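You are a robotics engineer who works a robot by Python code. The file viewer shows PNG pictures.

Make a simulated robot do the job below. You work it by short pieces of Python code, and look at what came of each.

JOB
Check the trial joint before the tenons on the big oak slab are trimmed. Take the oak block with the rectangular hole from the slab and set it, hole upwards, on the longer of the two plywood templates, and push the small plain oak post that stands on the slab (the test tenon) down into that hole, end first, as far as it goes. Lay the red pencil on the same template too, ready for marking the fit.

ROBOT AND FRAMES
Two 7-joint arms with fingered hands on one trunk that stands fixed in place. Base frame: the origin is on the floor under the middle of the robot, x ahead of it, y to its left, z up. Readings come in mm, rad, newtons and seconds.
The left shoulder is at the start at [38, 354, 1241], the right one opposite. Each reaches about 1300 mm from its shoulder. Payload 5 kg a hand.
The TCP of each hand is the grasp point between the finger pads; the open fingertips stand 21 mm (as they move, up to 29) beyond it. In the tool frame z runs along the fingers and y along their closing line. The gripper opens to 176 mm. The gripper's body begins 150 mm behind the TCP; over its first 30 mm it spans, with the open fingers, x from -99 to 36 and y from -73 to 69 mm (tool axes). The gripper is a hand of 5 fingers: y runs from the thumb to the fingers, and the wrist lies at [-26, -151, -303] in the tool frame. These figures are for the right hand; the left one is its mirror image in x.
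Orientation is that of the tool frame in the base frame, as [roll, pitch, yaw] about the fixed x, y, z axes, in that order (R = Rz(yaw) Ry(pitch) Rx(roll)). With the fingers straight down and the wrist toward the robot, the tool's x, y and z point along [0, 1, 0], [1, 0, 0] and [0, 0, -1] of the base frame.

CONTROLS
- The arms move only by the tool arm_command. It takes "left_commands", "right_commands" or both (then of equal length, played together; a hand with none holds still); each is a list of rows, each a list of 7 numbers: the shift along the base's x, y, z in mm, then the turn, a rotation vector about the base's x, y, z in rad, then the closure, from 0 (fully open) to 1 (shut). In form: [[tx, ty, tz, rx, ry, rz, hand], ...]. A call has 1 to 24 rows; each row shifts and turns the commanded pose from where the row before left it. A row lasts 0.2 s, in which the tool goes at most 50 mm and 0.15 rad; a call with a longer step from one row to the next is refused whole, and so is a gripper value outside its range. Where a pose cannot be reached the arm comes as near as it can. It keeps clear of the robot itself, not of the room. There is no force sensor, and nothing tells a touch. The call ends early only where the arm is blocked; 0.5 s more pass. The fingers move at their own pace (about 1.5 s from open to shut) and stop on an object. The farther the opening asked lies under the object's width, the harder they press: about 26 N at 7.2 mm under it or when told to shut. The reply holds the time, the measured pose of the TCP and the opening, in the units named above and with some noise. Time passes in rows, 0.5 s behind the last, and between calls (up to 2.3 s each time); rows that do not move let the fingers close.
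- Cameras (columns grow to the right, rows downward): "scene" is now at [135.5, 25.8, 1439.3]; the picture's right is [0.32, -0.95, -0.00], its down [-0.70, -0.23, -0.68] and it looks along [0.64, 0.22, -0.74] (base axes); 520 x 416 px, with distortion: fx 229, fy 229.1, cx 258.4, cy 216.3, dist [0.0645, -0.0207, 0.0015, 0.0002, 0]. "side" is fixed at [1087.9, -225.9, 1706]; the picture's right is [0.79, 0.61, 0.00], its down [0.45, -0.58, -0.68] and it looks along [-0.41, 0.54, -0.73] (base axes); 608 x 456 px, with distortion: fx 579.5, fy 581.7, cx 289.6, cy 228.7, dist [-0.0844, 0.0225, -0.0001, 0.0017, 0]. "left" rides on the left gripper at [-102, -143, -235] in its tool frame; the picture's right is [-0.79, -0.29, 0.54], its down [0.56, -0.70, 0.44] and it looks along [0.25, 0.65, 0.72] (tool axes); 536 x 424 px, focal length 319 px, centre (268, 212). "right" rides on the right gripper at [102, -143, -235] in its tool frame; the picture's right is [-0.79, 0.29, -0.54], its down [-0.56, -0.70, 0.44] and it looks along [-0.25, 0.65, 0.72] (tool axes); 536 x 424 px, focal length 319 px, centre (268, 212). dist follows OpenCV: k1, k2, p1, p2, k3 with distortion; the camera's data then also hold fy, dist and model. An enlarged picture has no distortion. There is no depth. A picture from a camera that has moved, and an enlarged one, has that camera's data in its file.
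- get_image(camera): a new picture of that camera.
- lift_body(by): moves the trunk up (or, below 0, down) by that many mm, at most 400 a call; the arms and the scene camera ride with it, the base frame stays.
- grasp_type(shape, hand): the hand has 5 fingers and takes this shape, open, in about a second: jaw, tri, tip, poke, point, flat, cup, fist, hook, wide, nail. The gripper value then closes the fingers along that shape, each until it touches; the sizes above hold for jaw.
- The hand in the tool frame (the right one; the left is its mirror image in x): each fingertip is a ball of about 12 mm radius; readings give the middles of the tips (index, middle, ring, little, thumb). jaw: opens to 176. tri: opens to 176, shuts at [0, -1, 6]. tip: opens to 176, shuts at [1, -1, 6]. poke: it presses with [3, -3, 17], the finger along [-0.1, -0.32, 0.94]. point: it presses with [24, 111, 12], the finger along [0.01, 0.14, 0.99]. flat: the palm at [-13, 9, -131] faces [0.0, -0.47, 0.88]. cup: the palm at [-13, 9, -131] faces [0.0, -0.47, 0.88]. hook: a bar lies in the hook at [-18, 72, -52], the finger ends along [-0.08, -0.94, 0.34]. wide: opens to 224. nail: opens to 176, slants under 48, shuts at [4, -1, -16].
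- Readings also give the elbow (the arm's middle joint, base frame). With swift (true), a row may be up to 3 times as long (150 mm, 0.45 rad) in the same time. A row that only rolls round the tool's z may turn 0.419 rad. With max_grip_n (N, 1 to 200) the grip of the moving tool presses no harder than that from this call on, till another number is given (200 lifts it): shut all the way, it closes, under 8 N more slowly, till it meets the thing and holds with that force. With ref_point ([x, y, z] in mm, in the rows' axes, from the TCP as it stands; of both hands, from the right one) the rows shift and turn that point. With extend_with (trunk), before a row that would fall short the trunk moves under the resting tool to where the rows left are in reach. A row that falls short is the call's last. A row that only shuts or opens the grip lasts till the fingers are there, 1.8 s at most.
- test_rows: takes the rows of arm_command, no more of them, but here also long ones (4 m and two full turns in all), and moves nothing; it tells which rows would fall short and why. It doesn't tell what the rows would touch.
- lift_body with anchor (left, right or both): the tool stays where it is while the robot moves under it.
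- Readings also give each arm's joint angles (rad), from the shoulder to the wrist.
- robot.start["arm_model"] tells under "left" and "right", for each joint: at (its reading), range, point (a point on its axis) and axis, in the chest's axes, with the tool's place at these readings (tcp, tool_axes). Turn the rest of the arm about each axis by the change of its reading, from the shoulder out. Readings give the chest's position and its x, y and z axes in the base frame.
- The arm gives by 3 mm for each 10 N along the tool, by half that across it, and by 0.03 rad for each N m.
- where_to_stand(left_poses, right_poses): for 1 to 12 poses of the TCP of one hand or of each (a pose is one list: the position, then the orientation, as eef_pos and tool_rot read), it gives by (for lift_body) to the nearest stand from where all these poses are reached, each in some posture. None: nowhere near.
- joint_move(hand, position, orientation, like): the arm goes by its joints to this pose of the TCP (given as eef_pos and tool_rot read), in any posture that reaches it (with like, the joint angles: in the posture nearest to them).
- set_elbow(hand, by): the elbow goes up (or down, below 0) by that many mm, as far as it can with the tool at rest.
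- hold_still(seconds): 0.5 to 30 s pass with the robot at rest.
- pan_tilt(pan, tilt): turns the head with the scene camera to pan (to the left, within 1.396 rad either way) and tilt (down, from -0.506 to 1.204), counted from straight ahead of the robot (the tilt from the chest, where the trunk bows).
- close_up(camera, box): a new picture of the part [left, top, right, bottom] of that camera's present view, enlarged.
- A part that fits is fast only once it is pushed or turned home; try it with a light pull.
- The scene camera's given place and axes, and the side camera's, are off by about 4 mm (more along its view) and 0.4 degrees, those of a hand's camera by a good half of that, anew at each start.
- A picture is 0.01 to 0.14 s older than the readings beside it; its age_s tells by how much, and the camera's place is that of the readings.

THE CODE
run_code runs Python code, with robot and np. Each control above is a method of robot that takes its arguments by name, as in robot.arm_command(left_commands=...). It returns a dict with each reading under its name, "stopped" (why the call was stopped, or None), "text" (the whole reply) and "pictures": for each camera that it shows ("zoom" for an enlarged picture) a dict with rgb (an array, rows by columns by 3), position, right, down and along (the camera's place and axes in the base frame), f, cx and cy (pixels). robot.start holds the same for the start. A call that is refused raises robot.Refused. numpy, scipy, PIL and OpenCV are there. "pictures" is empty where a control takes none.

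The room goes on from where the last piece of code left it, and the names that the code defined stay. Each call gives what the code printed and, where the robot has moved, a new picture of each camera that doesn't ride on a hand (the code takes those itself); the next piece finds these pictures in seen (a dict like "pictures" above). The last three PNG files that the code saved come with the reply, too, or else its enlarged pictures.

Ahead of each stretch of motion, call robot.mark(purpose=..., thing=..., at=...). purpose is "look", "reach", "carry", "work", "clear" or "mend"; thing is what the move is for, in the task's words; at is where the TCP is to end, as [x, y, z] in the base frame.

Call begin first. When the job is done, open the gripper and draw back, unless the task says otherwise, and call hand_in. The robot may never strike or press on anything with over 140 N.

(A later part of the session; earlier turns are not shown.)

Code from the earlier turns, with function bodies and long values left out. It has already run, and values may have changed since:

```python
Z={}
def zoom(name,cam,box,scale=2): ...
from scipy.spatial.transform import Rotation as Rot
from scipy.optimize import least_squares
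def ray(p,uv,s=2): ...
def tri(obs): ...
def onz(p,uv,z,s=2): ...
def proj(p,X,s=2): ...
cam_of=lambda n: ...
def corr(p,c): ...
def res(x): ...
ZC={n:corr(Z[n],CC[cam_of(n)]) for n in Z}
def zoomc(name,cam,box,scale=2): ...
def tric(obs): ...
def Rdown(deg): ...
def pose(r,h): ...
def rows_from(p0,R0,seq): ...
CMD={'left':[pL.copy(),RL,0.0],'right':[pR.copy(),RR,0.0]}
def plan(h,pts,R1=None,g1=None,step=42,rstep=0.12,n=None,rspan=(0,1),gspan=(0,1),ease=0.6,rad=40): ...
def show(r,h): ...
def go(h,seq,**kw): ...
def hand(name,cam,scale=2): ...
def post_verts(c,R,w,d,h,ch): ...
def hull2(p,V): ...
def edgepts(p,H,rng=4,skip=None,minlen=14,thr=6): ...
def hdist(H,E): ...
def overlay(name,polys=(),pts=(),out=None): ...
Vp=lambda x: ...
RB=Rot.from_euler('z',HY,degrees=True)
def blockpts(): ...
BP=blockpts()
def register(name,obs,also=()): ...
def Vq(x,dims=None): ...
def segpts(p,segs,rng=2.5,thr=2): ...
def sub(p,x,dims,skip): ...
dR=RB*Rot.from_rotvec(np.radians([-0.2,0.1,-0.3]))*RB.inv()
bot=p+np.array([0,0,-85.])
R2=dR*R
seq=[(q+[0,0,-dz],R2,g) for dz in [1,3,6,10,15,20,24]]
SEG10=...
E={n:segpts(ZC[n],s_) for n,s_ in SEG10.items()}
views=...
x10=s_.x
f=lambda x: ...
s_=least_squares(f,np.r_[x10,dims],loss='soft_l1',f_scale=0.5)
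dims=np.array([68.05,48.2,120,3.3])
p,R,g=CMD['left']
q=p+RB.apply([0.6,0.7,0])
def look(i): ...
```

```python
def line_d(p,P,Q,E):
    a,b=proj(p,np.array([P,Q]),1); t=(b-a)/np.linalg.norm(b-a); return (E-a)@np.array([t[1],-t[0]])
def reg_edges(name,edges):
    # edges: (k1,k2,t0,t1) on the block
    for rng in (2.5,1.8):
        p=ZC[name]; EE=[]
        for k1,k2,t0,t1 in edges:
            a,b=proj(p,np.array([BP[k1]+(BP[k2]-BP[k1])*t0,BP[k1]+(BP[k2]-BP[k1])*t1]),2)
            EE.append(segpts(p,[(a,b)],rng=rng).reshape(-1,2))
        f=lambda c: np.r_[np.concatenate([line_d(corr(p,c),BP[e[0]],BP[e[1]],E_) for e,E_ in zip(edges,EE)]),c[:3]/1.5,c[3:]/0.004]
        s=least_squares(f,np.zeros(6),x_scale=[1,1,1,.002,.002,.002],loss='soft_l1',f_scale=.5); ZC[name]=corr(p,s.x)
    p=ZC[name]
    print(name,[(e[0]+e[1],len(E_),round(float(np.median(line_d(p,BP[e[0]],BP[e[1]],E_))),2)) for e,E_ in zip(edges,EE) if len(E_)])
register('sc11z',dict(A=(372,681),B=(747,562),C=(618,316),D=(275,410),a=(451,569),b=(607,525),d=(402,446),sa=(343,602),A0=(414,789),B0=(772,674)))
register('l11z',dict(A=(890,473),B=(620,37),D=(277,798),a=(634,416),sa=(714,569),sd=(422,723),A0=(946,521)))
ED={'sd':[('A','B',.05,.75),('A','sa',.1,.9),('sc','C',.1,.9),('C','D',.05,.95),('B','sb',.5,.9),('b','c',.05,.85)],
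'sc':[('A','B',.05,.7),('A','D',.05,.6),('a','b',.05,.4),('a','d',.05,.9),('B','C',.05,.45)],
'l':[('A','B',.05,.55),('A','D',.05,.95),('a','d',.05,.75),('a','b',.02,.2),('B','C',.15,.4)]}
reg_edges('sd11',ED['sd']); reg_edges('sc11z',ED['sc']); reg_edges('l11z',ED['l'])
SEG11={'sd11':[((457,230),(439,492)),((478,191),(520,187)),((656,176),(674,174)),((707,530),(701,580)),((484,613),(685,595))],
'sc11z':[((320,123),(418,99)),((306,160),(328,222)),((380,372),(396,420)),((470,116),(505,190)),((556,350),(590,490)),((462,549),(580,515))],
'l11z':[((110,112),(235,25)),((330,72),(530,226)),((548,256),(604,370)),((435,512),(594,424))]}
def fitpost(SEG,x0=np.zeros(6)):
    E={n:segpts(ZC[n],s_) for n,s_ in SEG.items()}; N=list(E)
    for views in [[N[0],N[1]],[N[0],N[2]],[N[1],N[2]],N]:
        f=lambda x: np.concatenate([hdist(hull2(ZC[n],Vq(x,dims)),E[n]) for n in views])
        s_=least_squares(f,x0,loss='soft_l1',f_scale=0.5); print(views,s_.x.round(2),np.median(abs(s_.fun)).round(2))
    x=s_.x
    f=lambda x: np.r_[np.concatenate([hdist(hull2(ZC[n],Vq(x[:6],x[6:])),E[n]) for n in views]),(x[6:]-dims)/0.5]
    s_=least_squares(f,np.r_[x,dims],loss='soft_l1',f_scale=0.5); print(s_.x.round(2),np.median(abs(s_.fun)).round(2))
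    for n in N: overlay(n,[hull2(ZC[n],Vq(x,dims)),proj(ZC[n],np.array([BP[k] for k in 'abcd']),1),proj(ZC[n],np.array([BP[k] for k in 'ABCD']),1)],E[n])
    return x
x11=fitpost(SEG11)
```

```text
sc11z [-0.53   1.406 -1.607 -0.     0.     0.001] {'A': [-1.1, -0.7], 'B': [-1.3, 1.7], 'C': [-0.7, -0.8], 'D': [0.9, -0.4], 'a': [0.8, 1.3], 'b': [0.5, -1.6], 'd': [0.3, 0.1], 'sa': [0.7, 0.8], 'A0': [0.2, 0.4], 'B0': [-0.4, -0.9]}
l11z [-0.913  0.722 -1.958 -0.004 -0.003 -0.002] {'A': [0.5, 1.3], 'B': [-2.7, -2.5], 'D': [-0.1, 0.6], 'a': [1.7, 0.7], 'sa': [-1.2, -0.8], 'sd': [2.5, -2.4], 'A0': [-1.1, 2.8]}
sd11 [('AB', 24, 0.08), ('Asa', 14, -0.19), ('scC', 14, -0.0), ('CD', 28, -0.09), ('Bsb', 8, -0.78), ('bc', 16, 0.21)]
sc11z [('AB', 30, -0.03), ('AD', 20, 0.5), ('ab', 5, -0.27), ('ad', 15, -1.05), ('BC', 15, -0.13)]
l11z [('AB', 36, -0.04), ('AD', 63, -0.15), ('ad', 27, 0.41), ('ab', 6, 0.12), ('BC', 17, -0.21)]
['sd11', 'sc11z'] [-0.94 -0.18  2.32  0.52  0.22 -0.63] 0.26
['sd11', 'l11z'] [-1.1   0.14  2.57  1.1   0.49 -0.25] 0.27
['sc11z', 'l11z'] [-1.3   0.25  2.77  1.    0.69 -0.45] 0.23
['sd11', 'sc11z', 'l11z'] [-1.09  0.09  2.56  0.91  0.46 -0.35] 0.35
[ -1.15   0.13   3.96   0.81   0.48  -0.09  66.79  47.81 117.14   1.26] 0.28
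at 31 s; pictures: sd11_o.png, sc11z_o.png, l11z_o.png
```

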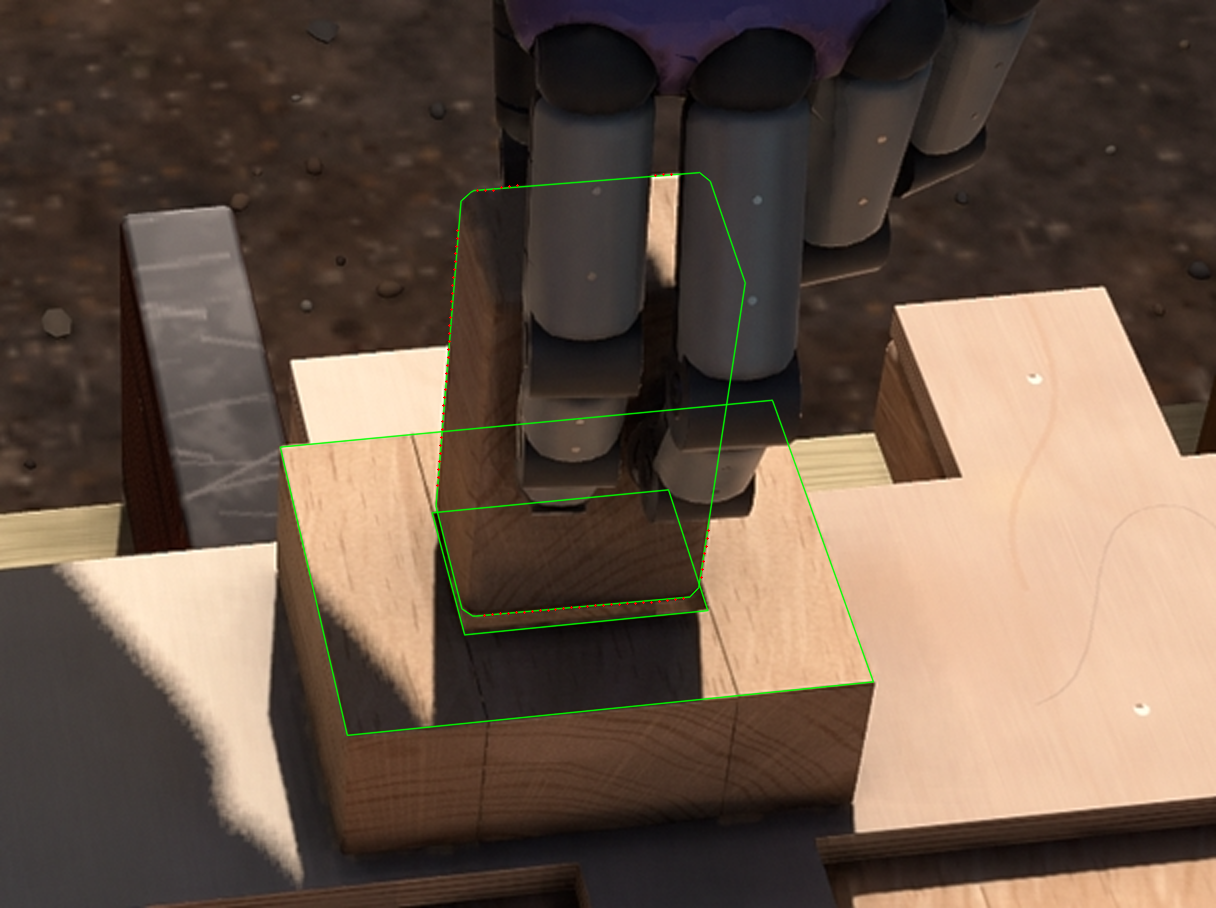

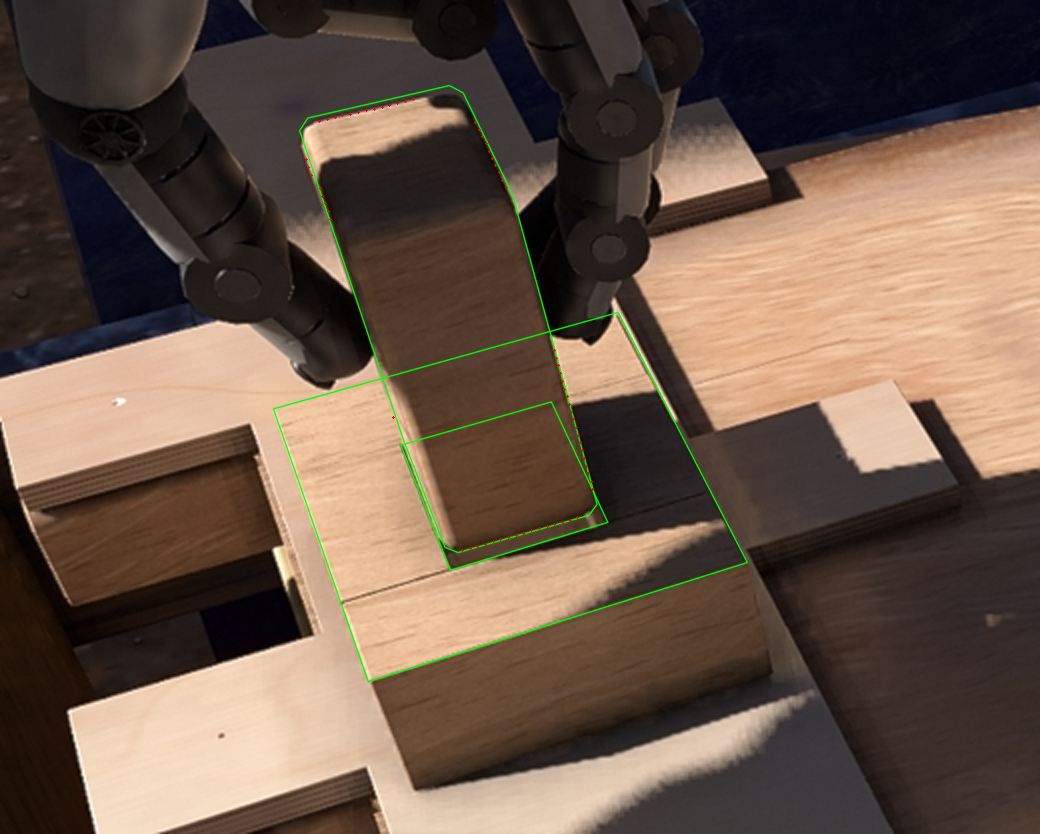

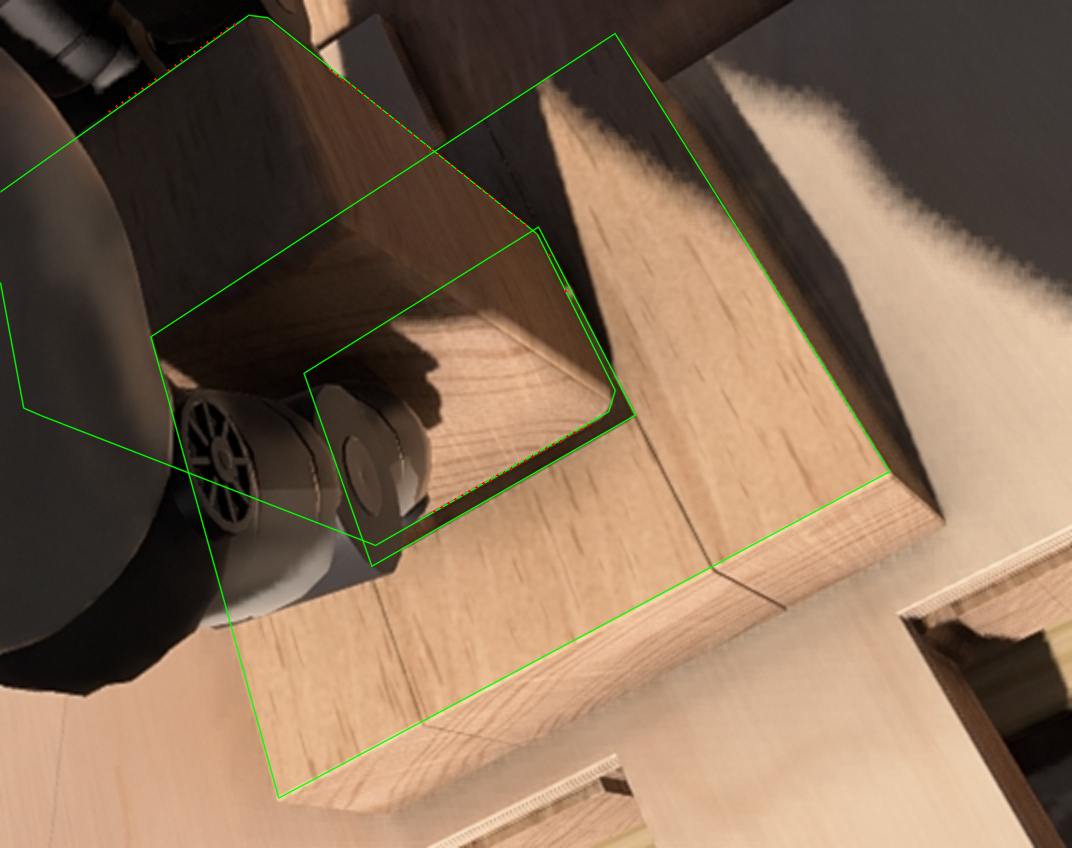

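```python
robot.mark(purpose='work',thing='push the test tenon into the hole of the oak block',at=[678.4,507.9,922])
p,R,g=CMD['left']
q=p+RB.apply([1.0,0.1,0])
seq=[(q+[0,0,-dz],R,g) for dz in [0.3,1,2.5,4,6]]
r=go('left',seq)
look(12)
```

```text
left t 31.7 stopped None pos [675.1 507.4 974.2] cmd [678.3 507.9 969.5] yaw -44.97 z [ 0.017 -0.009 -1.   ] gap 47.7
  tips [[-14.8, 35.2, 6.2], [15.4, 35.7, 6.0], [44.0, -6.3, -113.8], [65.1, -8.8, -122.9], [-1.0, -34.3, 4.2]] 
  q [1.6, 1.412, -1.45, 1.953, 1.761, -0.991, -0.288] elbow [153.3, 841.5, 1245.8] chest [34.4, 0.1, 1245.1]
at 32 s; pictures: scene, side, l12z.png, sd12.png, sc12z.png
```

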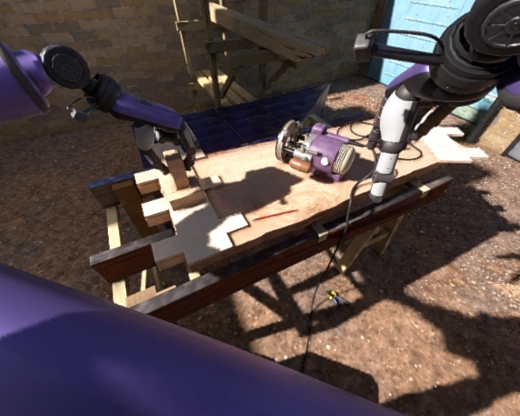

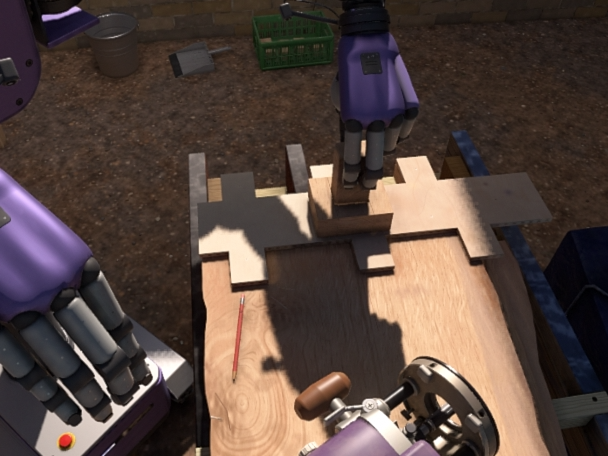

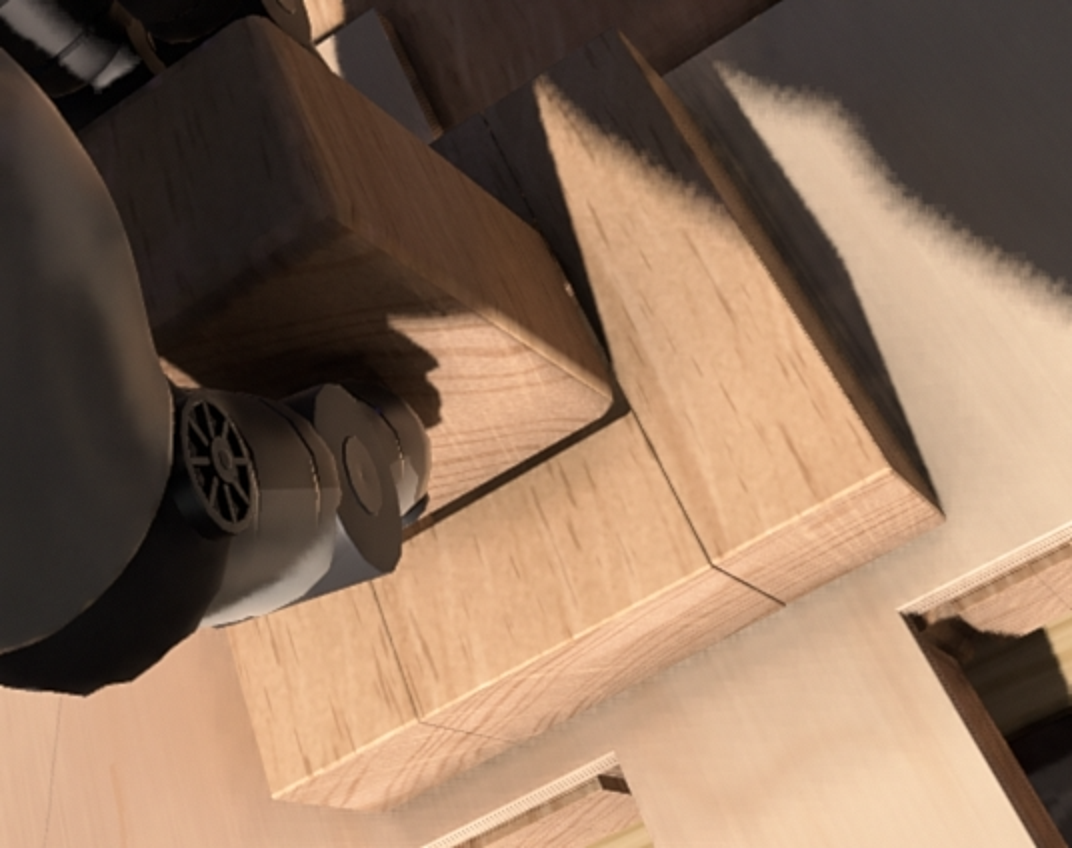

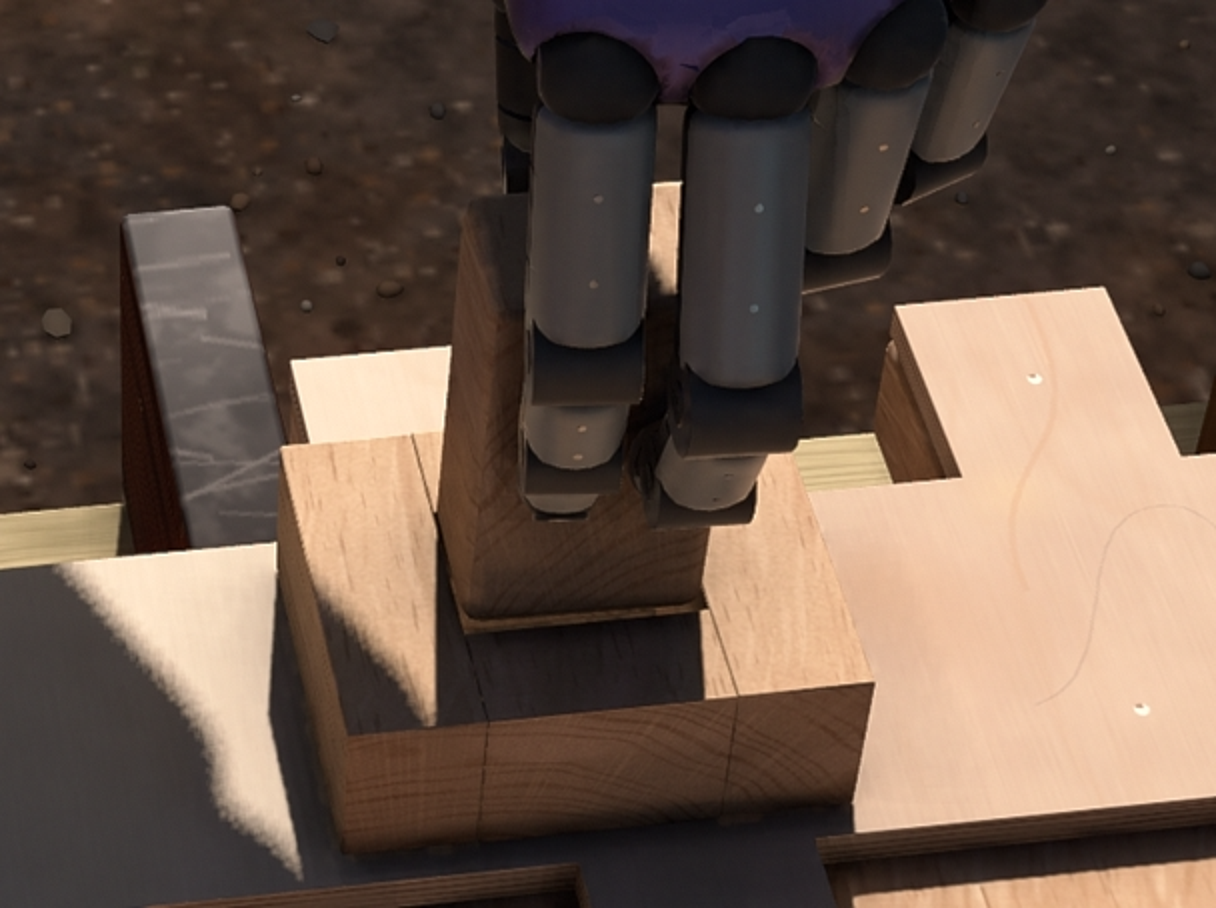

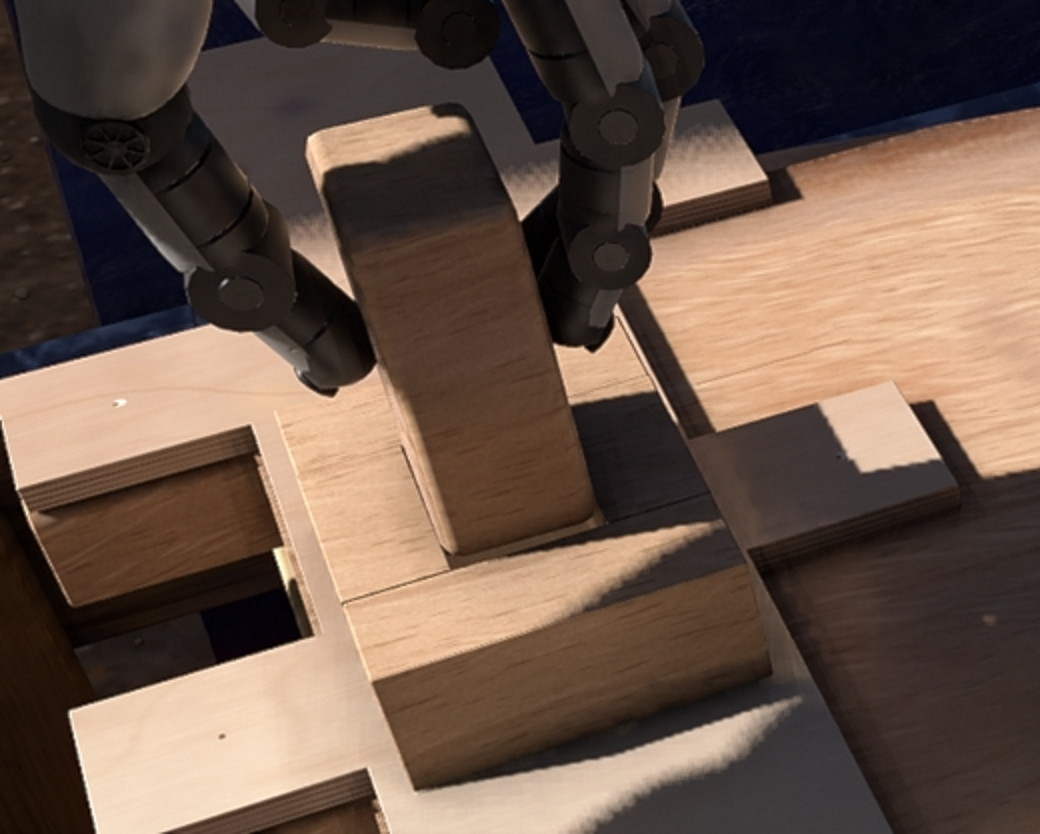

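```python
ZC['sd12']=dict(ZC['sd11'],rgb=Z['sd12']['rgb'])
register('sc12z',dict(A=(372,682),B=(747,563),C=(618,317),D=(275,411),a=(451,570),b=(607,526),d=(402,447),sa=(343,603),A0=(414,790),B0=(772,675)))
register('l12z',dict(A=(889,467),B=(620,31),D=(272,798),a=(632,412),sa=(712,565),sd=(418,720),A0=(946,517)))
reg_edges('sd12',ED['sd']); reg_edges('sc12z',ED['sc']); reg_edges('l12z',ED['l'])
SEG12={'sd12':[((458,238),(440,498)),((478,200),(522,196)),((658,184),(676,182)),((707,535),(701,585)),((484,620),(685,602))],
'sc12z':[((322,131),(420,107)),((309,168),(331,230)),((382,378),(398,425)),((474,124),(508,197)),((558,355),(591,495)),((464,554),(580,521))],
'l12z':[((110,112),(235,25)),((330,72),(530,226)),((548,256),(604,370)),((435,512),(594,424))]}
x12=fitpost(SEG12)
zoomc('l12y','left',[290,255,380,345]); zoomc('sd12y','side',[305,160,405,235]); zoomc('sc12y','scene',[160,165,210,205])
```

```text
sc12z [-0.245  1.642 -1.73  -0.     0.     0.001] {'A': [-1.1, -0.8], 'B': [-1.4, 1.7], 'C': [-0.7, -0.7], 'D': [0.9, -0.4], 'a': [0.8, 1.3], 'b': [0.5, -1.5], 'd': [0.3, 0.2], 'sa': [0.7, 0.8], 'A0': [0.2, 0.3], 'B0': [-0.5, -0.9]}
l12z [-2.195  1.386 -2.387 -0.005 -0.003 -0.002] {'A': [1.4, 2.2], 'B': [-4.6, -2.4], 'D': [-0.1, -0.8], 'a': [1.7, -0.0], 'sa': [-0.7, -0.9], 'sd': [2.7, -1.7], 'A0': [-1.0, 3.3]}
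sd12 [('AB', 24, -0.01), ('Asa', 14, -0.24), ('scC', 14, -0.04), ('CD', 27, 0.08), ('Bsb', 8, -0.81), ('bc', 24, 0.17)]
sc12z [('AB', 31, -0.0), ('AD', 21, 0.5), ('ab', 6, -0.25), ('ad', 15, -0.64), ('BC', 15, -0.08)]
l12z [('AB', 35, -0.03), ('AD', 63, -0.2), ('ad', 28, 0.41), ('ab', 6, 0.12), ('BC', 14, -0.5)]
['sd12', 'sc12z'] [-0.65  0.06 -0.19  0.73  0.63 -0.35] 0.22
['sd12', 'l12z'] [-0.74  0.34  0.05  1.17  0.8  -0.33] 0.27
['sc12z', 'l12z'] [-0.91  0.35 -0.    1.12  1.   -0.33] 0.28
['sd12', 'sc12z', 'l12z'] [-0.77  0.27 -0.02  1.01  0.8  -0.22] 0.26
[ -0.82   0.25   0.81   0.9    0.8   -0.16  67.22  48.17 118.33   2.14] 0.25
at 32 s; pictures: l12y.png, sd12y.png, sc12y.png
```

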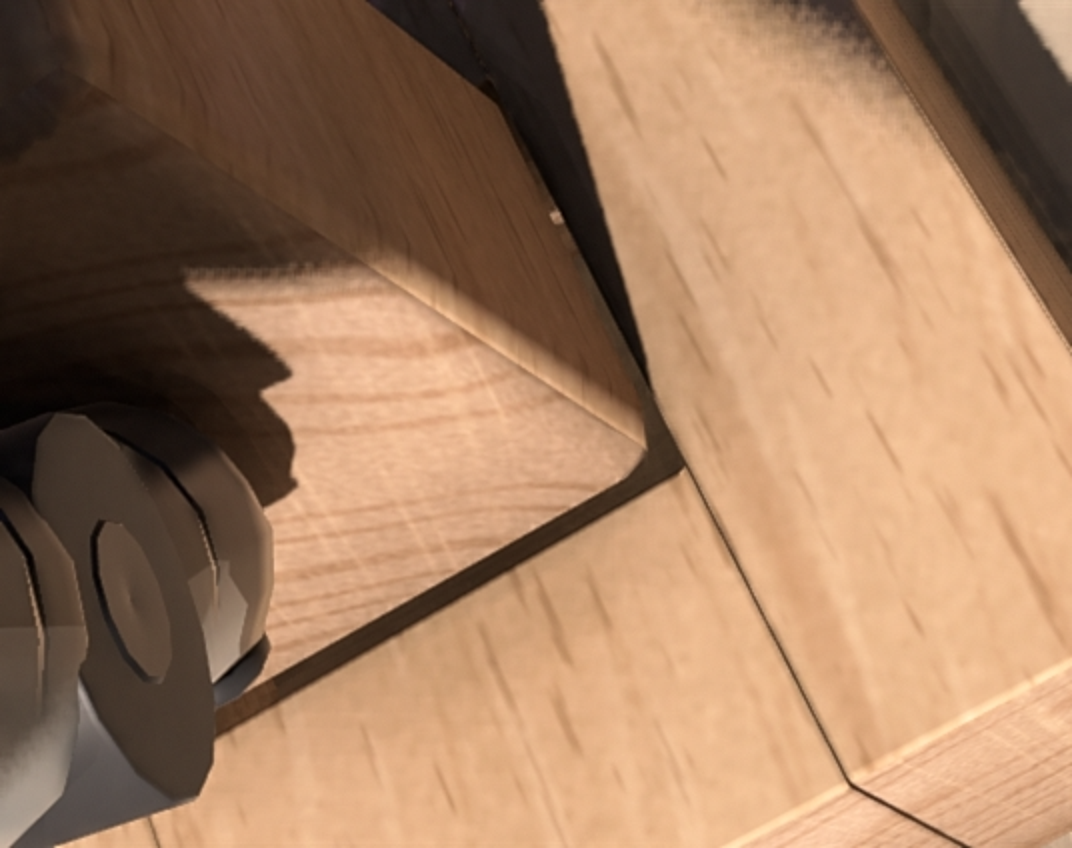

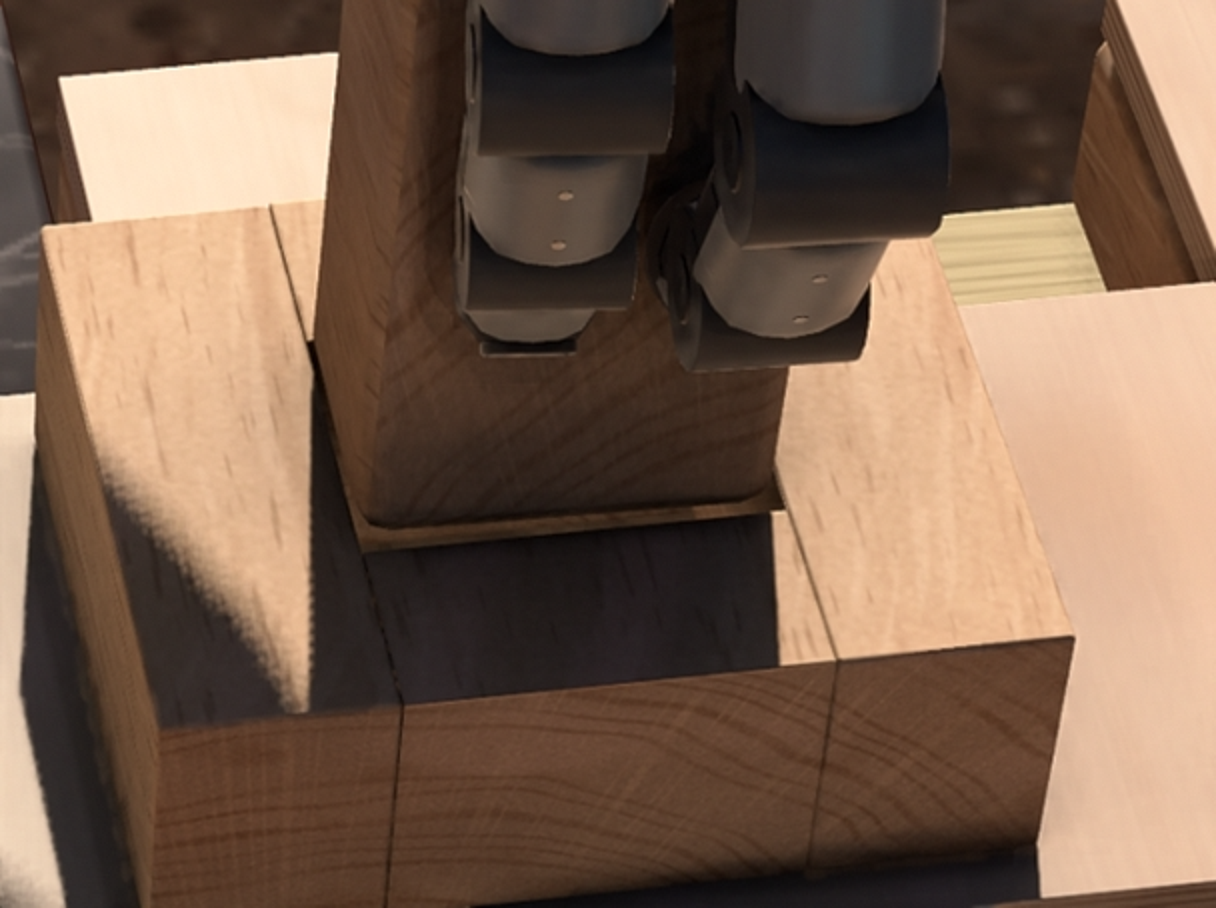

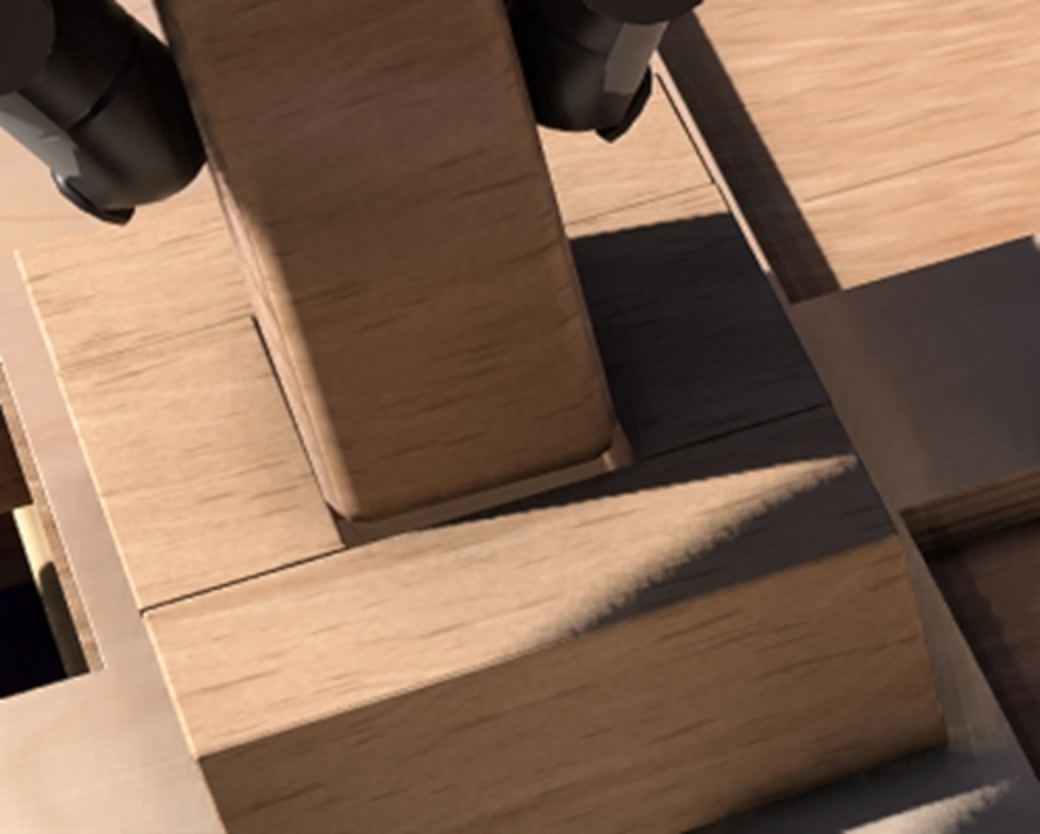

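```python
p,R,g=CMD['left']
seq=[(p+RB.apply([du,dw,dz]),R,g) for du,dw,dz in [(0.5,-0.1,2.7),(1.1,-0.3,2.7),(1.7,-0.4,2.7),(1.7,-0.4,1.7),(1.6,-0.4,0),(1.4,-0.4,-2)]]
r=go('left',seq)
look(13)
```

```text
left t 33.1 stopped None pos [677.3 507.2 973.3] cmd [679.6 508.6 967.5] yaw -44.8 z [ 0.019 -0.009 -1.   ] gap 47.8
  tips [[-14.8, 35.2, 6.2], [15.1, 36.0, 5.4], [44.0, -6.3, -113.8], [65.1, -8.8, -122.9], [0.1, -35.5, 4.4]] 
  q [1.597, 1.41, -1.449, 1.951, 1.759, -0.991, -0.29] elbow [150.5, 840.6, 1248.2] chest [34.1, 0.1, 1245.1]
at 33 s; pictures: scene, side, l13z.png, sd13.png, sc13z.png
```

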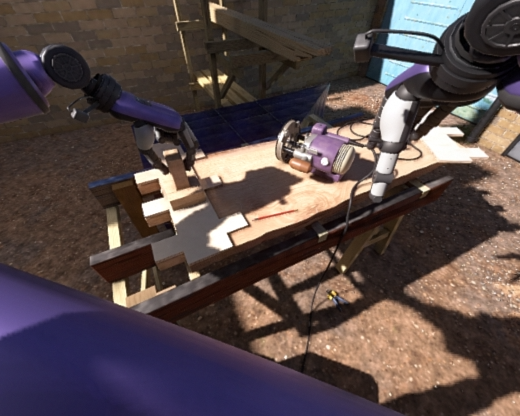

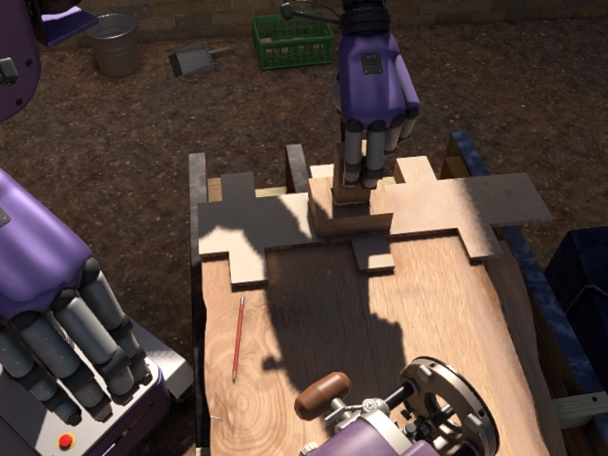

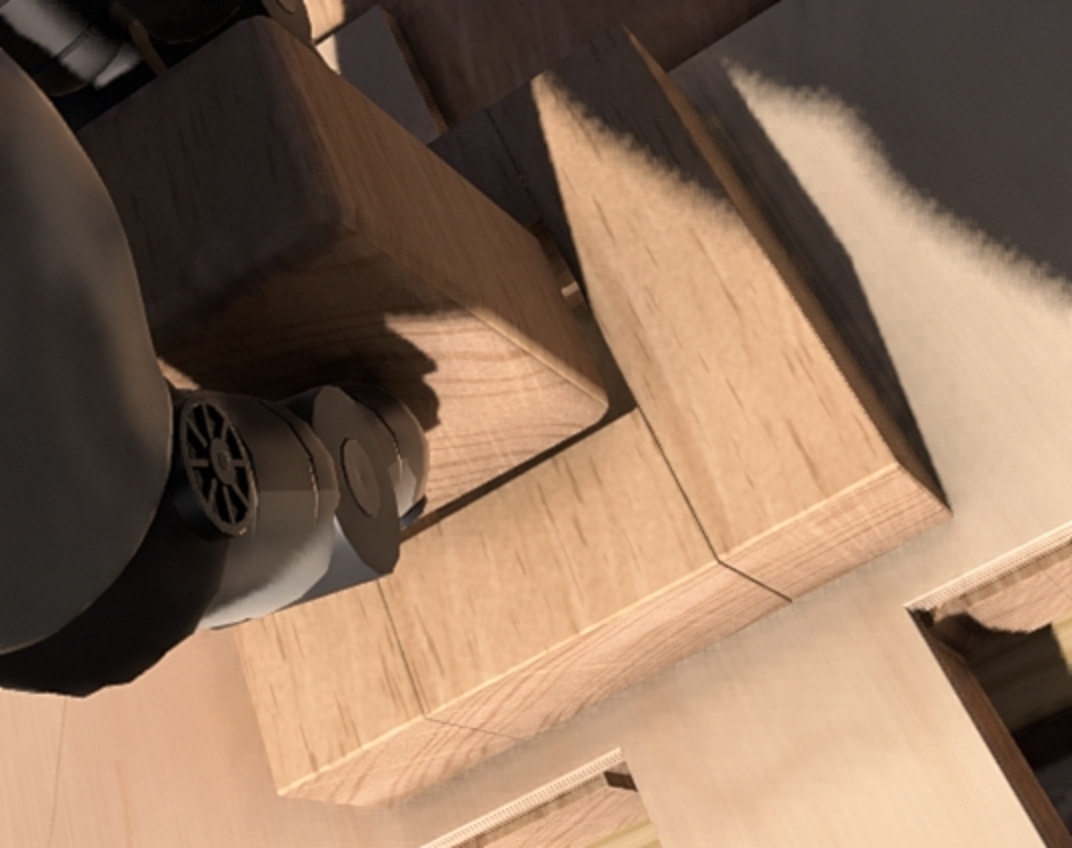

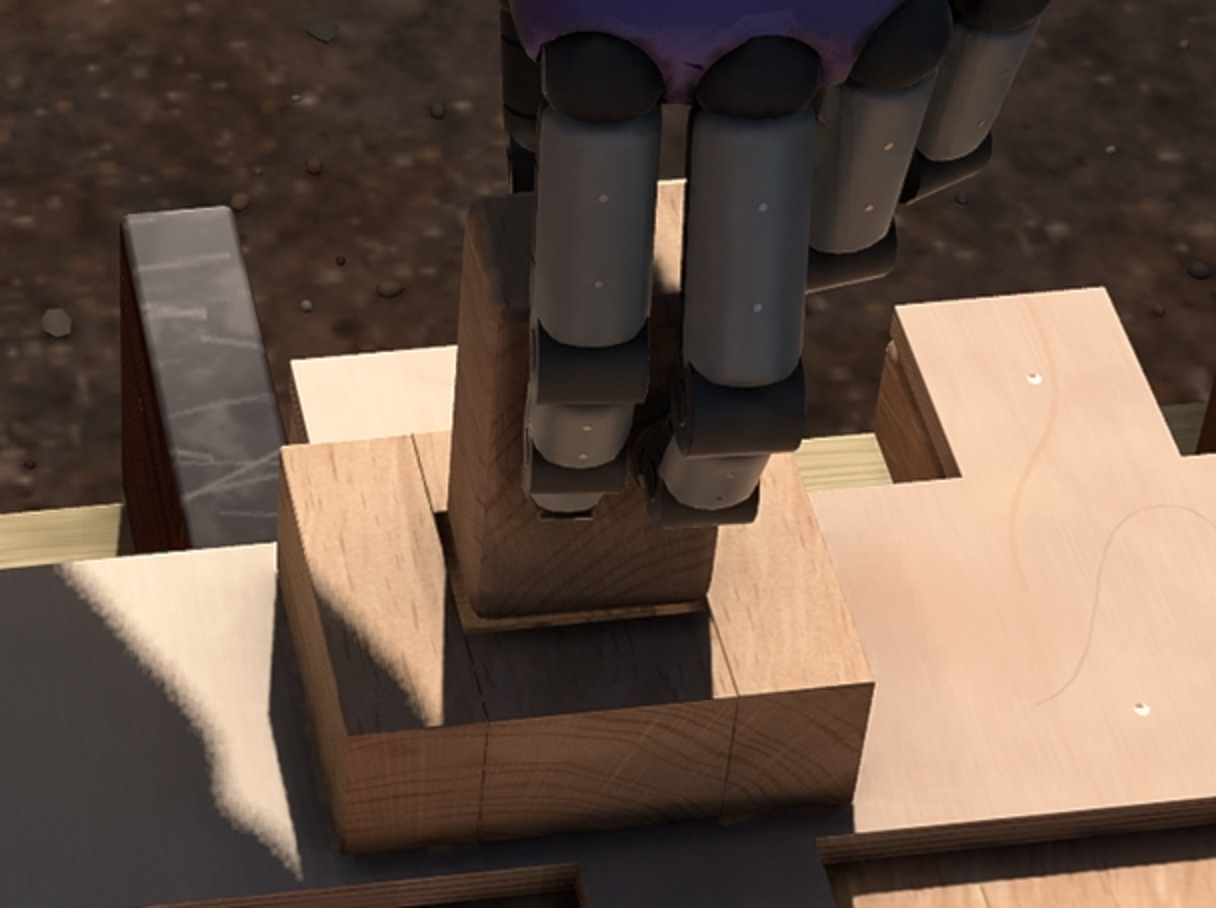

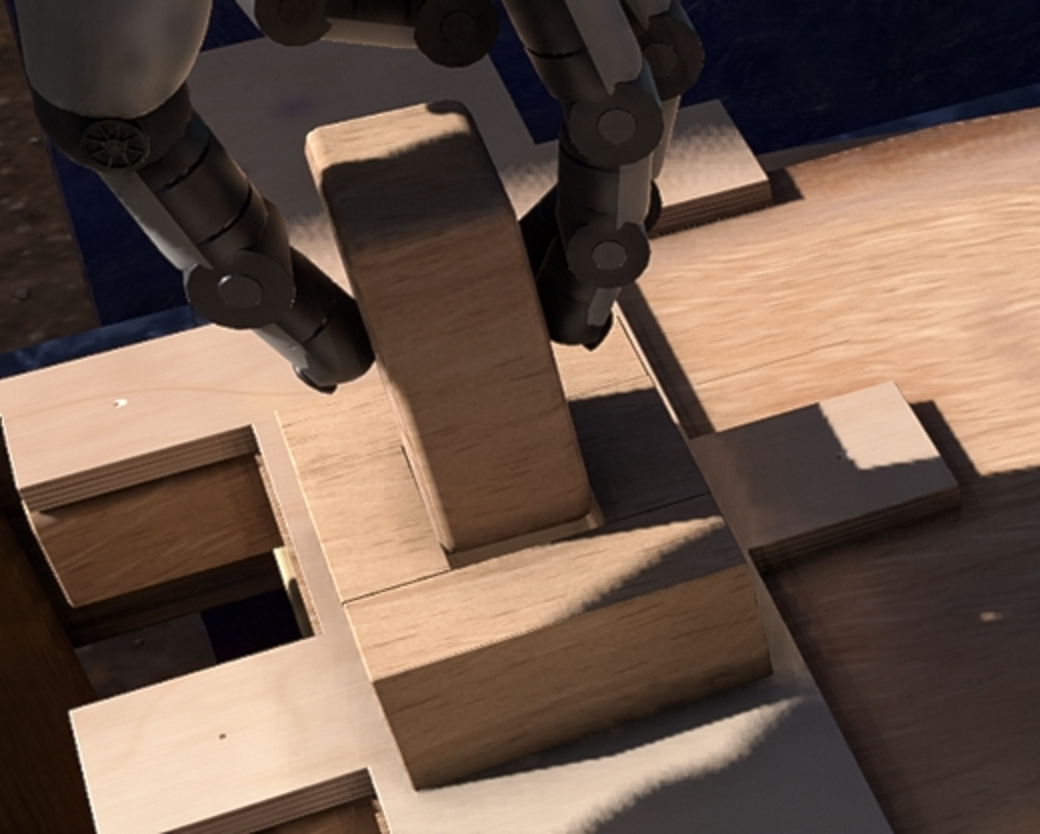

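```python
ZC['sd13']=dict(ZC['sd11'],rgb=Z['sd13']['rgb'])
register('sc13z',dict(A=(372,682),B=(747,563),C=(618,317),D=(275,411),a=(451,570),b=(607,526),d=(402,447),sa=(343,603),A0=(414,790),B0=(772,675)))
register('l13z',dict(A=(896,463),B=(625,26),D=(278,794),a=(638,408),sa=(719,560),sd=(425,715),A0=(952,513)))
reg_edges('sd13',ED['sd']); reg_edges('sc13z',ED['sc']); reg_edges('l13z',ED['l'])
SEG13={'sd13':[((464,238),(449,498)),((482,199),(526,195)),((662,182),(680,180)),((716,535),(711,585)),((494,617),(692,599))],
'sc13z':[((321,128),(420,104)),((308,166),(330,228)),((380,378),(396,425)),((472,122),(507,195)),((556,355),(588,492)),((461,550),(578,517))],
'l13z':[((110,112),(235,25)),((330,75),(528,229)),((545,260),(600,375)),((435,514),(590,427))]}
x13=fitpost(SEG13)
zoomc('l13y','left',[290,255,380,345]); zoomc('sd13y','side',[305,160,405,235]); zoomc('sc13y','scene',[160,165,210,205])
```

```text
sc13z [-0.109  1.734 -1.755 -0.001  0.     0.001] {'A': [-1.1, -0.8], 'B': [-1.4, 1.7], 'C': [-0.7, -0.7], 'D': [0.9, -0.3], 'a': [0.8, 1.3], 'b': [0.5, -1.6], 'd': [0.3, 0.2], 'sa': [0.8, 0.8], 'A0': [0.2, 0.3], 'B0': [-0.5, -1.0]}
l13z [-2.472  1.127 -2.799 -0.004  0.    -0.002] {'A': [1.4, 1.6], 'B': [-4.2, -1.7], 'D': [0.2, -1.2], 'a': [1.9, -0.3], 'sa': [-1.0, -0.3], 'sd': [2.0, -1.1], 'A0': [-0.6, 2.8]}
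sd13 [('AB', 25, -0.03), ('Asa', 14, -0.23), ('scC', 14, -0.01), ('CD', 27, -0.13), ('Bsb', 8, -0.71), ('bc', 21, 0.19)]
sc13z [('AB', 31, -0.07), ('AD', 21, 0.29), ('ab', 8, -0.19), ('ad', 13, -0.69), ('BC', 14, -0.07)]
l13z [('AB', 35, -0.04), ('AD', 65, -0.15), ('ad', 28, 0.36), ('ab', 6, 0.09), ('BC', 14, -0.37)]
['sd13', 'sc13z'] [ 2.33  0.34 -0.02  0.86 -0.59 -0.74] 0.25
['sd13', 'l13z'] [ 2.38  0.61  0.27  1.28 -0.57 -0.95] 0.32
['sc13z', 'l13z'] [ 2.26  0.54  0.01  1.25 -0.28 -0.87] 0.34
['sd13', 'sc13z', 'l13z'] [ 2.32  0.53  0.15  1.13 -0.52 -0.71] 0.31
[  2.24   0.44   0.5    0.96  -0.54  -0.81  67.55  48.45 119.42   2.83] 0.26
at 33 s; pictures: l13y.png, sd13y.png, sc13y.png
```

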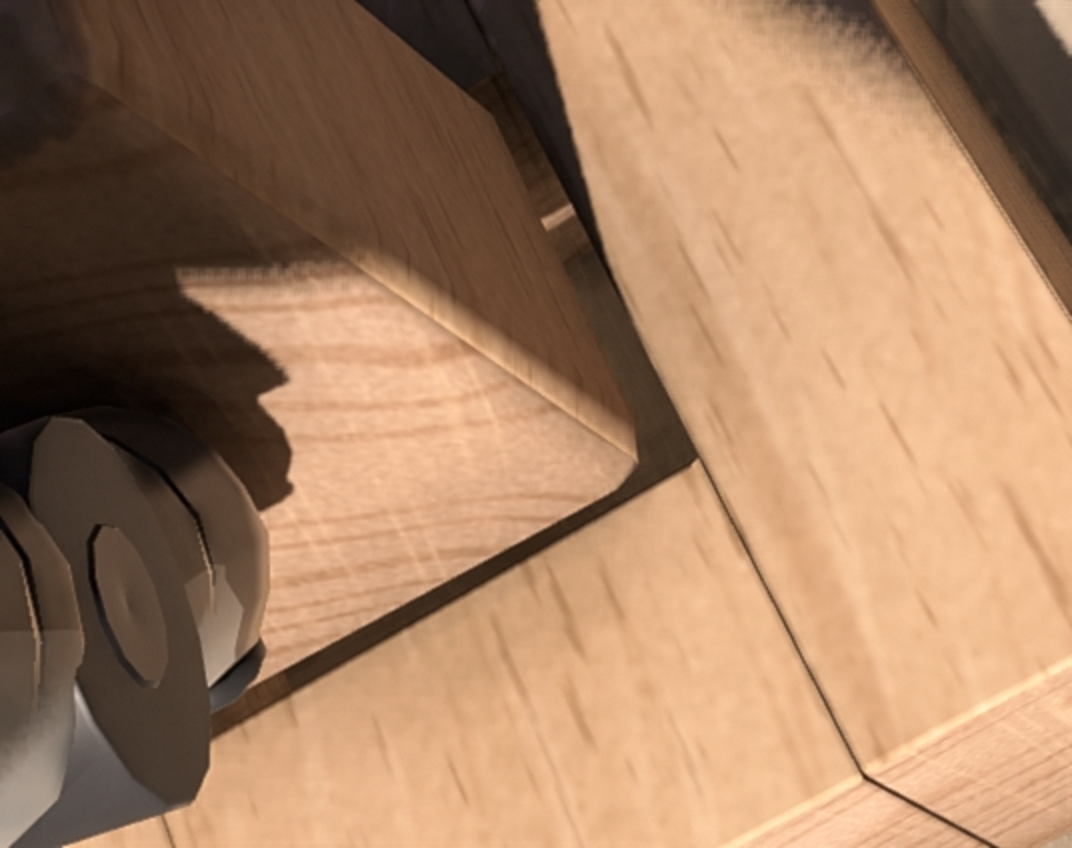

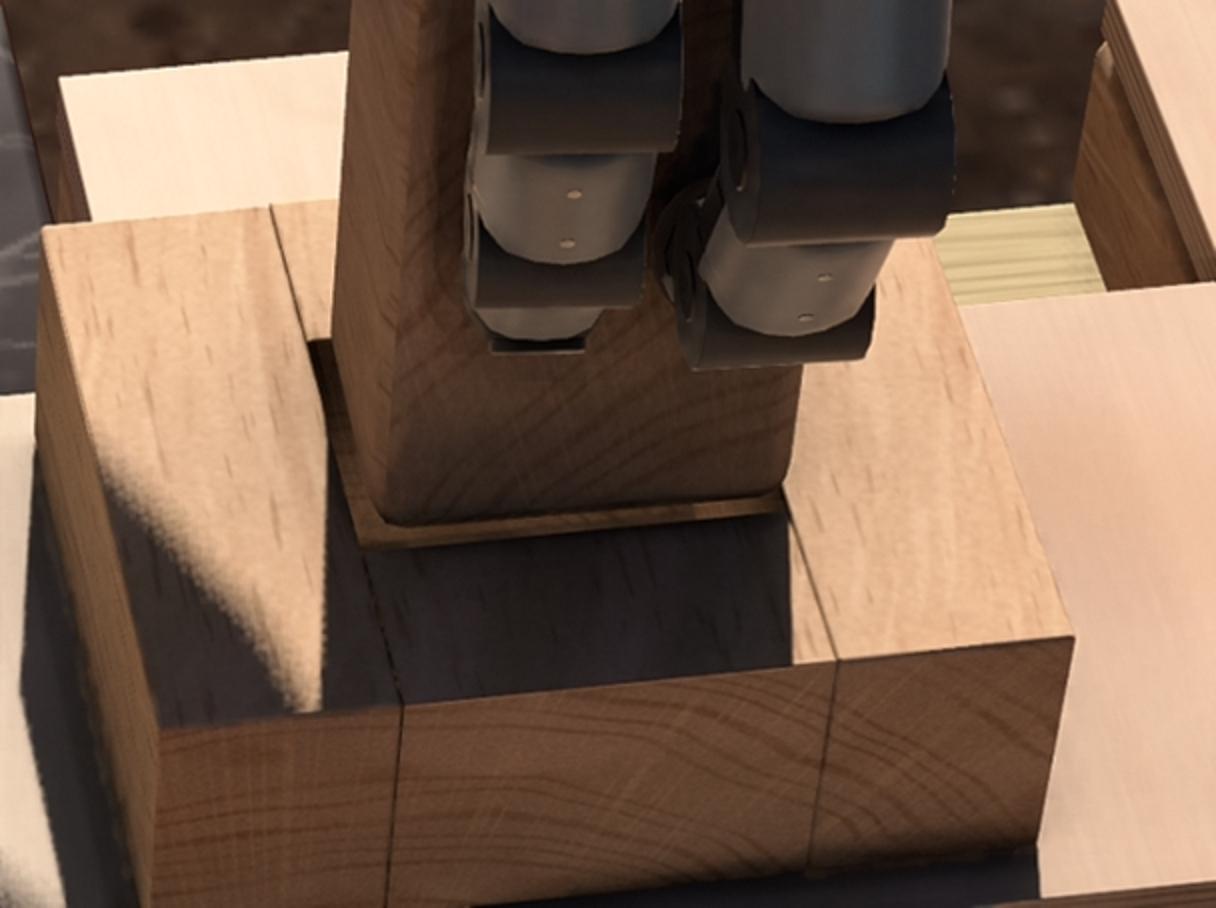

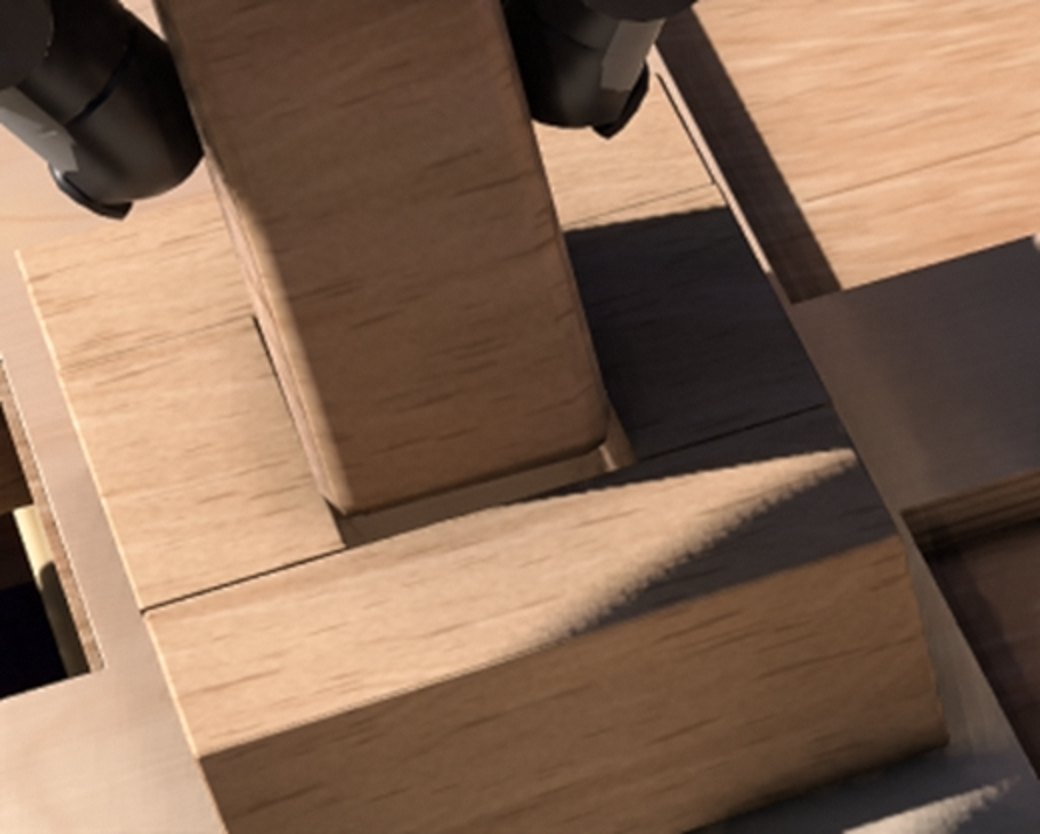

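```python
robot.mark(purpose='mend',thing='test tenon caught on the rim: lead in with one corner',at=[679,505,974])
p,R,g=CMD['left']
p1=p.copy(); p1[2]=974.2
bot=p1+np.array([0,0,-74.])
seq=[(p+[0,0,4.5],R,g)]
for fr in (0.33,0.67,1.0):
    dR=RB*Rot.from_rotvec(np.radians(np.array([2.0,-2.0,0.6])*fr))*RB.inv()
    seq.append((bot+dR.apply(p1-bot)+RB.apply([0,1.3*min(1,fr*1.5),0]),dR*R,g))
r=go('left',seq)
look(14)
```

```text
left t 34.4 stopped None pos [675.8 506.3 975.8] cmd [678.7 505.8 974.1] yaw -44.37 z [ 0.02   0.037 -0.999] gap 47.9
  tips [[-14.8, 35.2, 6.2], [14.6, 36.4, 6.7], [44.0, -6.3, -113.8], [65.1, -8.8, -122.9], [0.1, -35.5, 4.4]] 
  q [1.616, 1.4, -1.461, 1.977, 1.693, -1.014, -0.232] elbow [161.0, 839.7, 1249.9] chest [34.0, -0.2, 1248.9]
at 34 s; pictures: scene, side, l14z.png, sd14.png, sc14z.png
```

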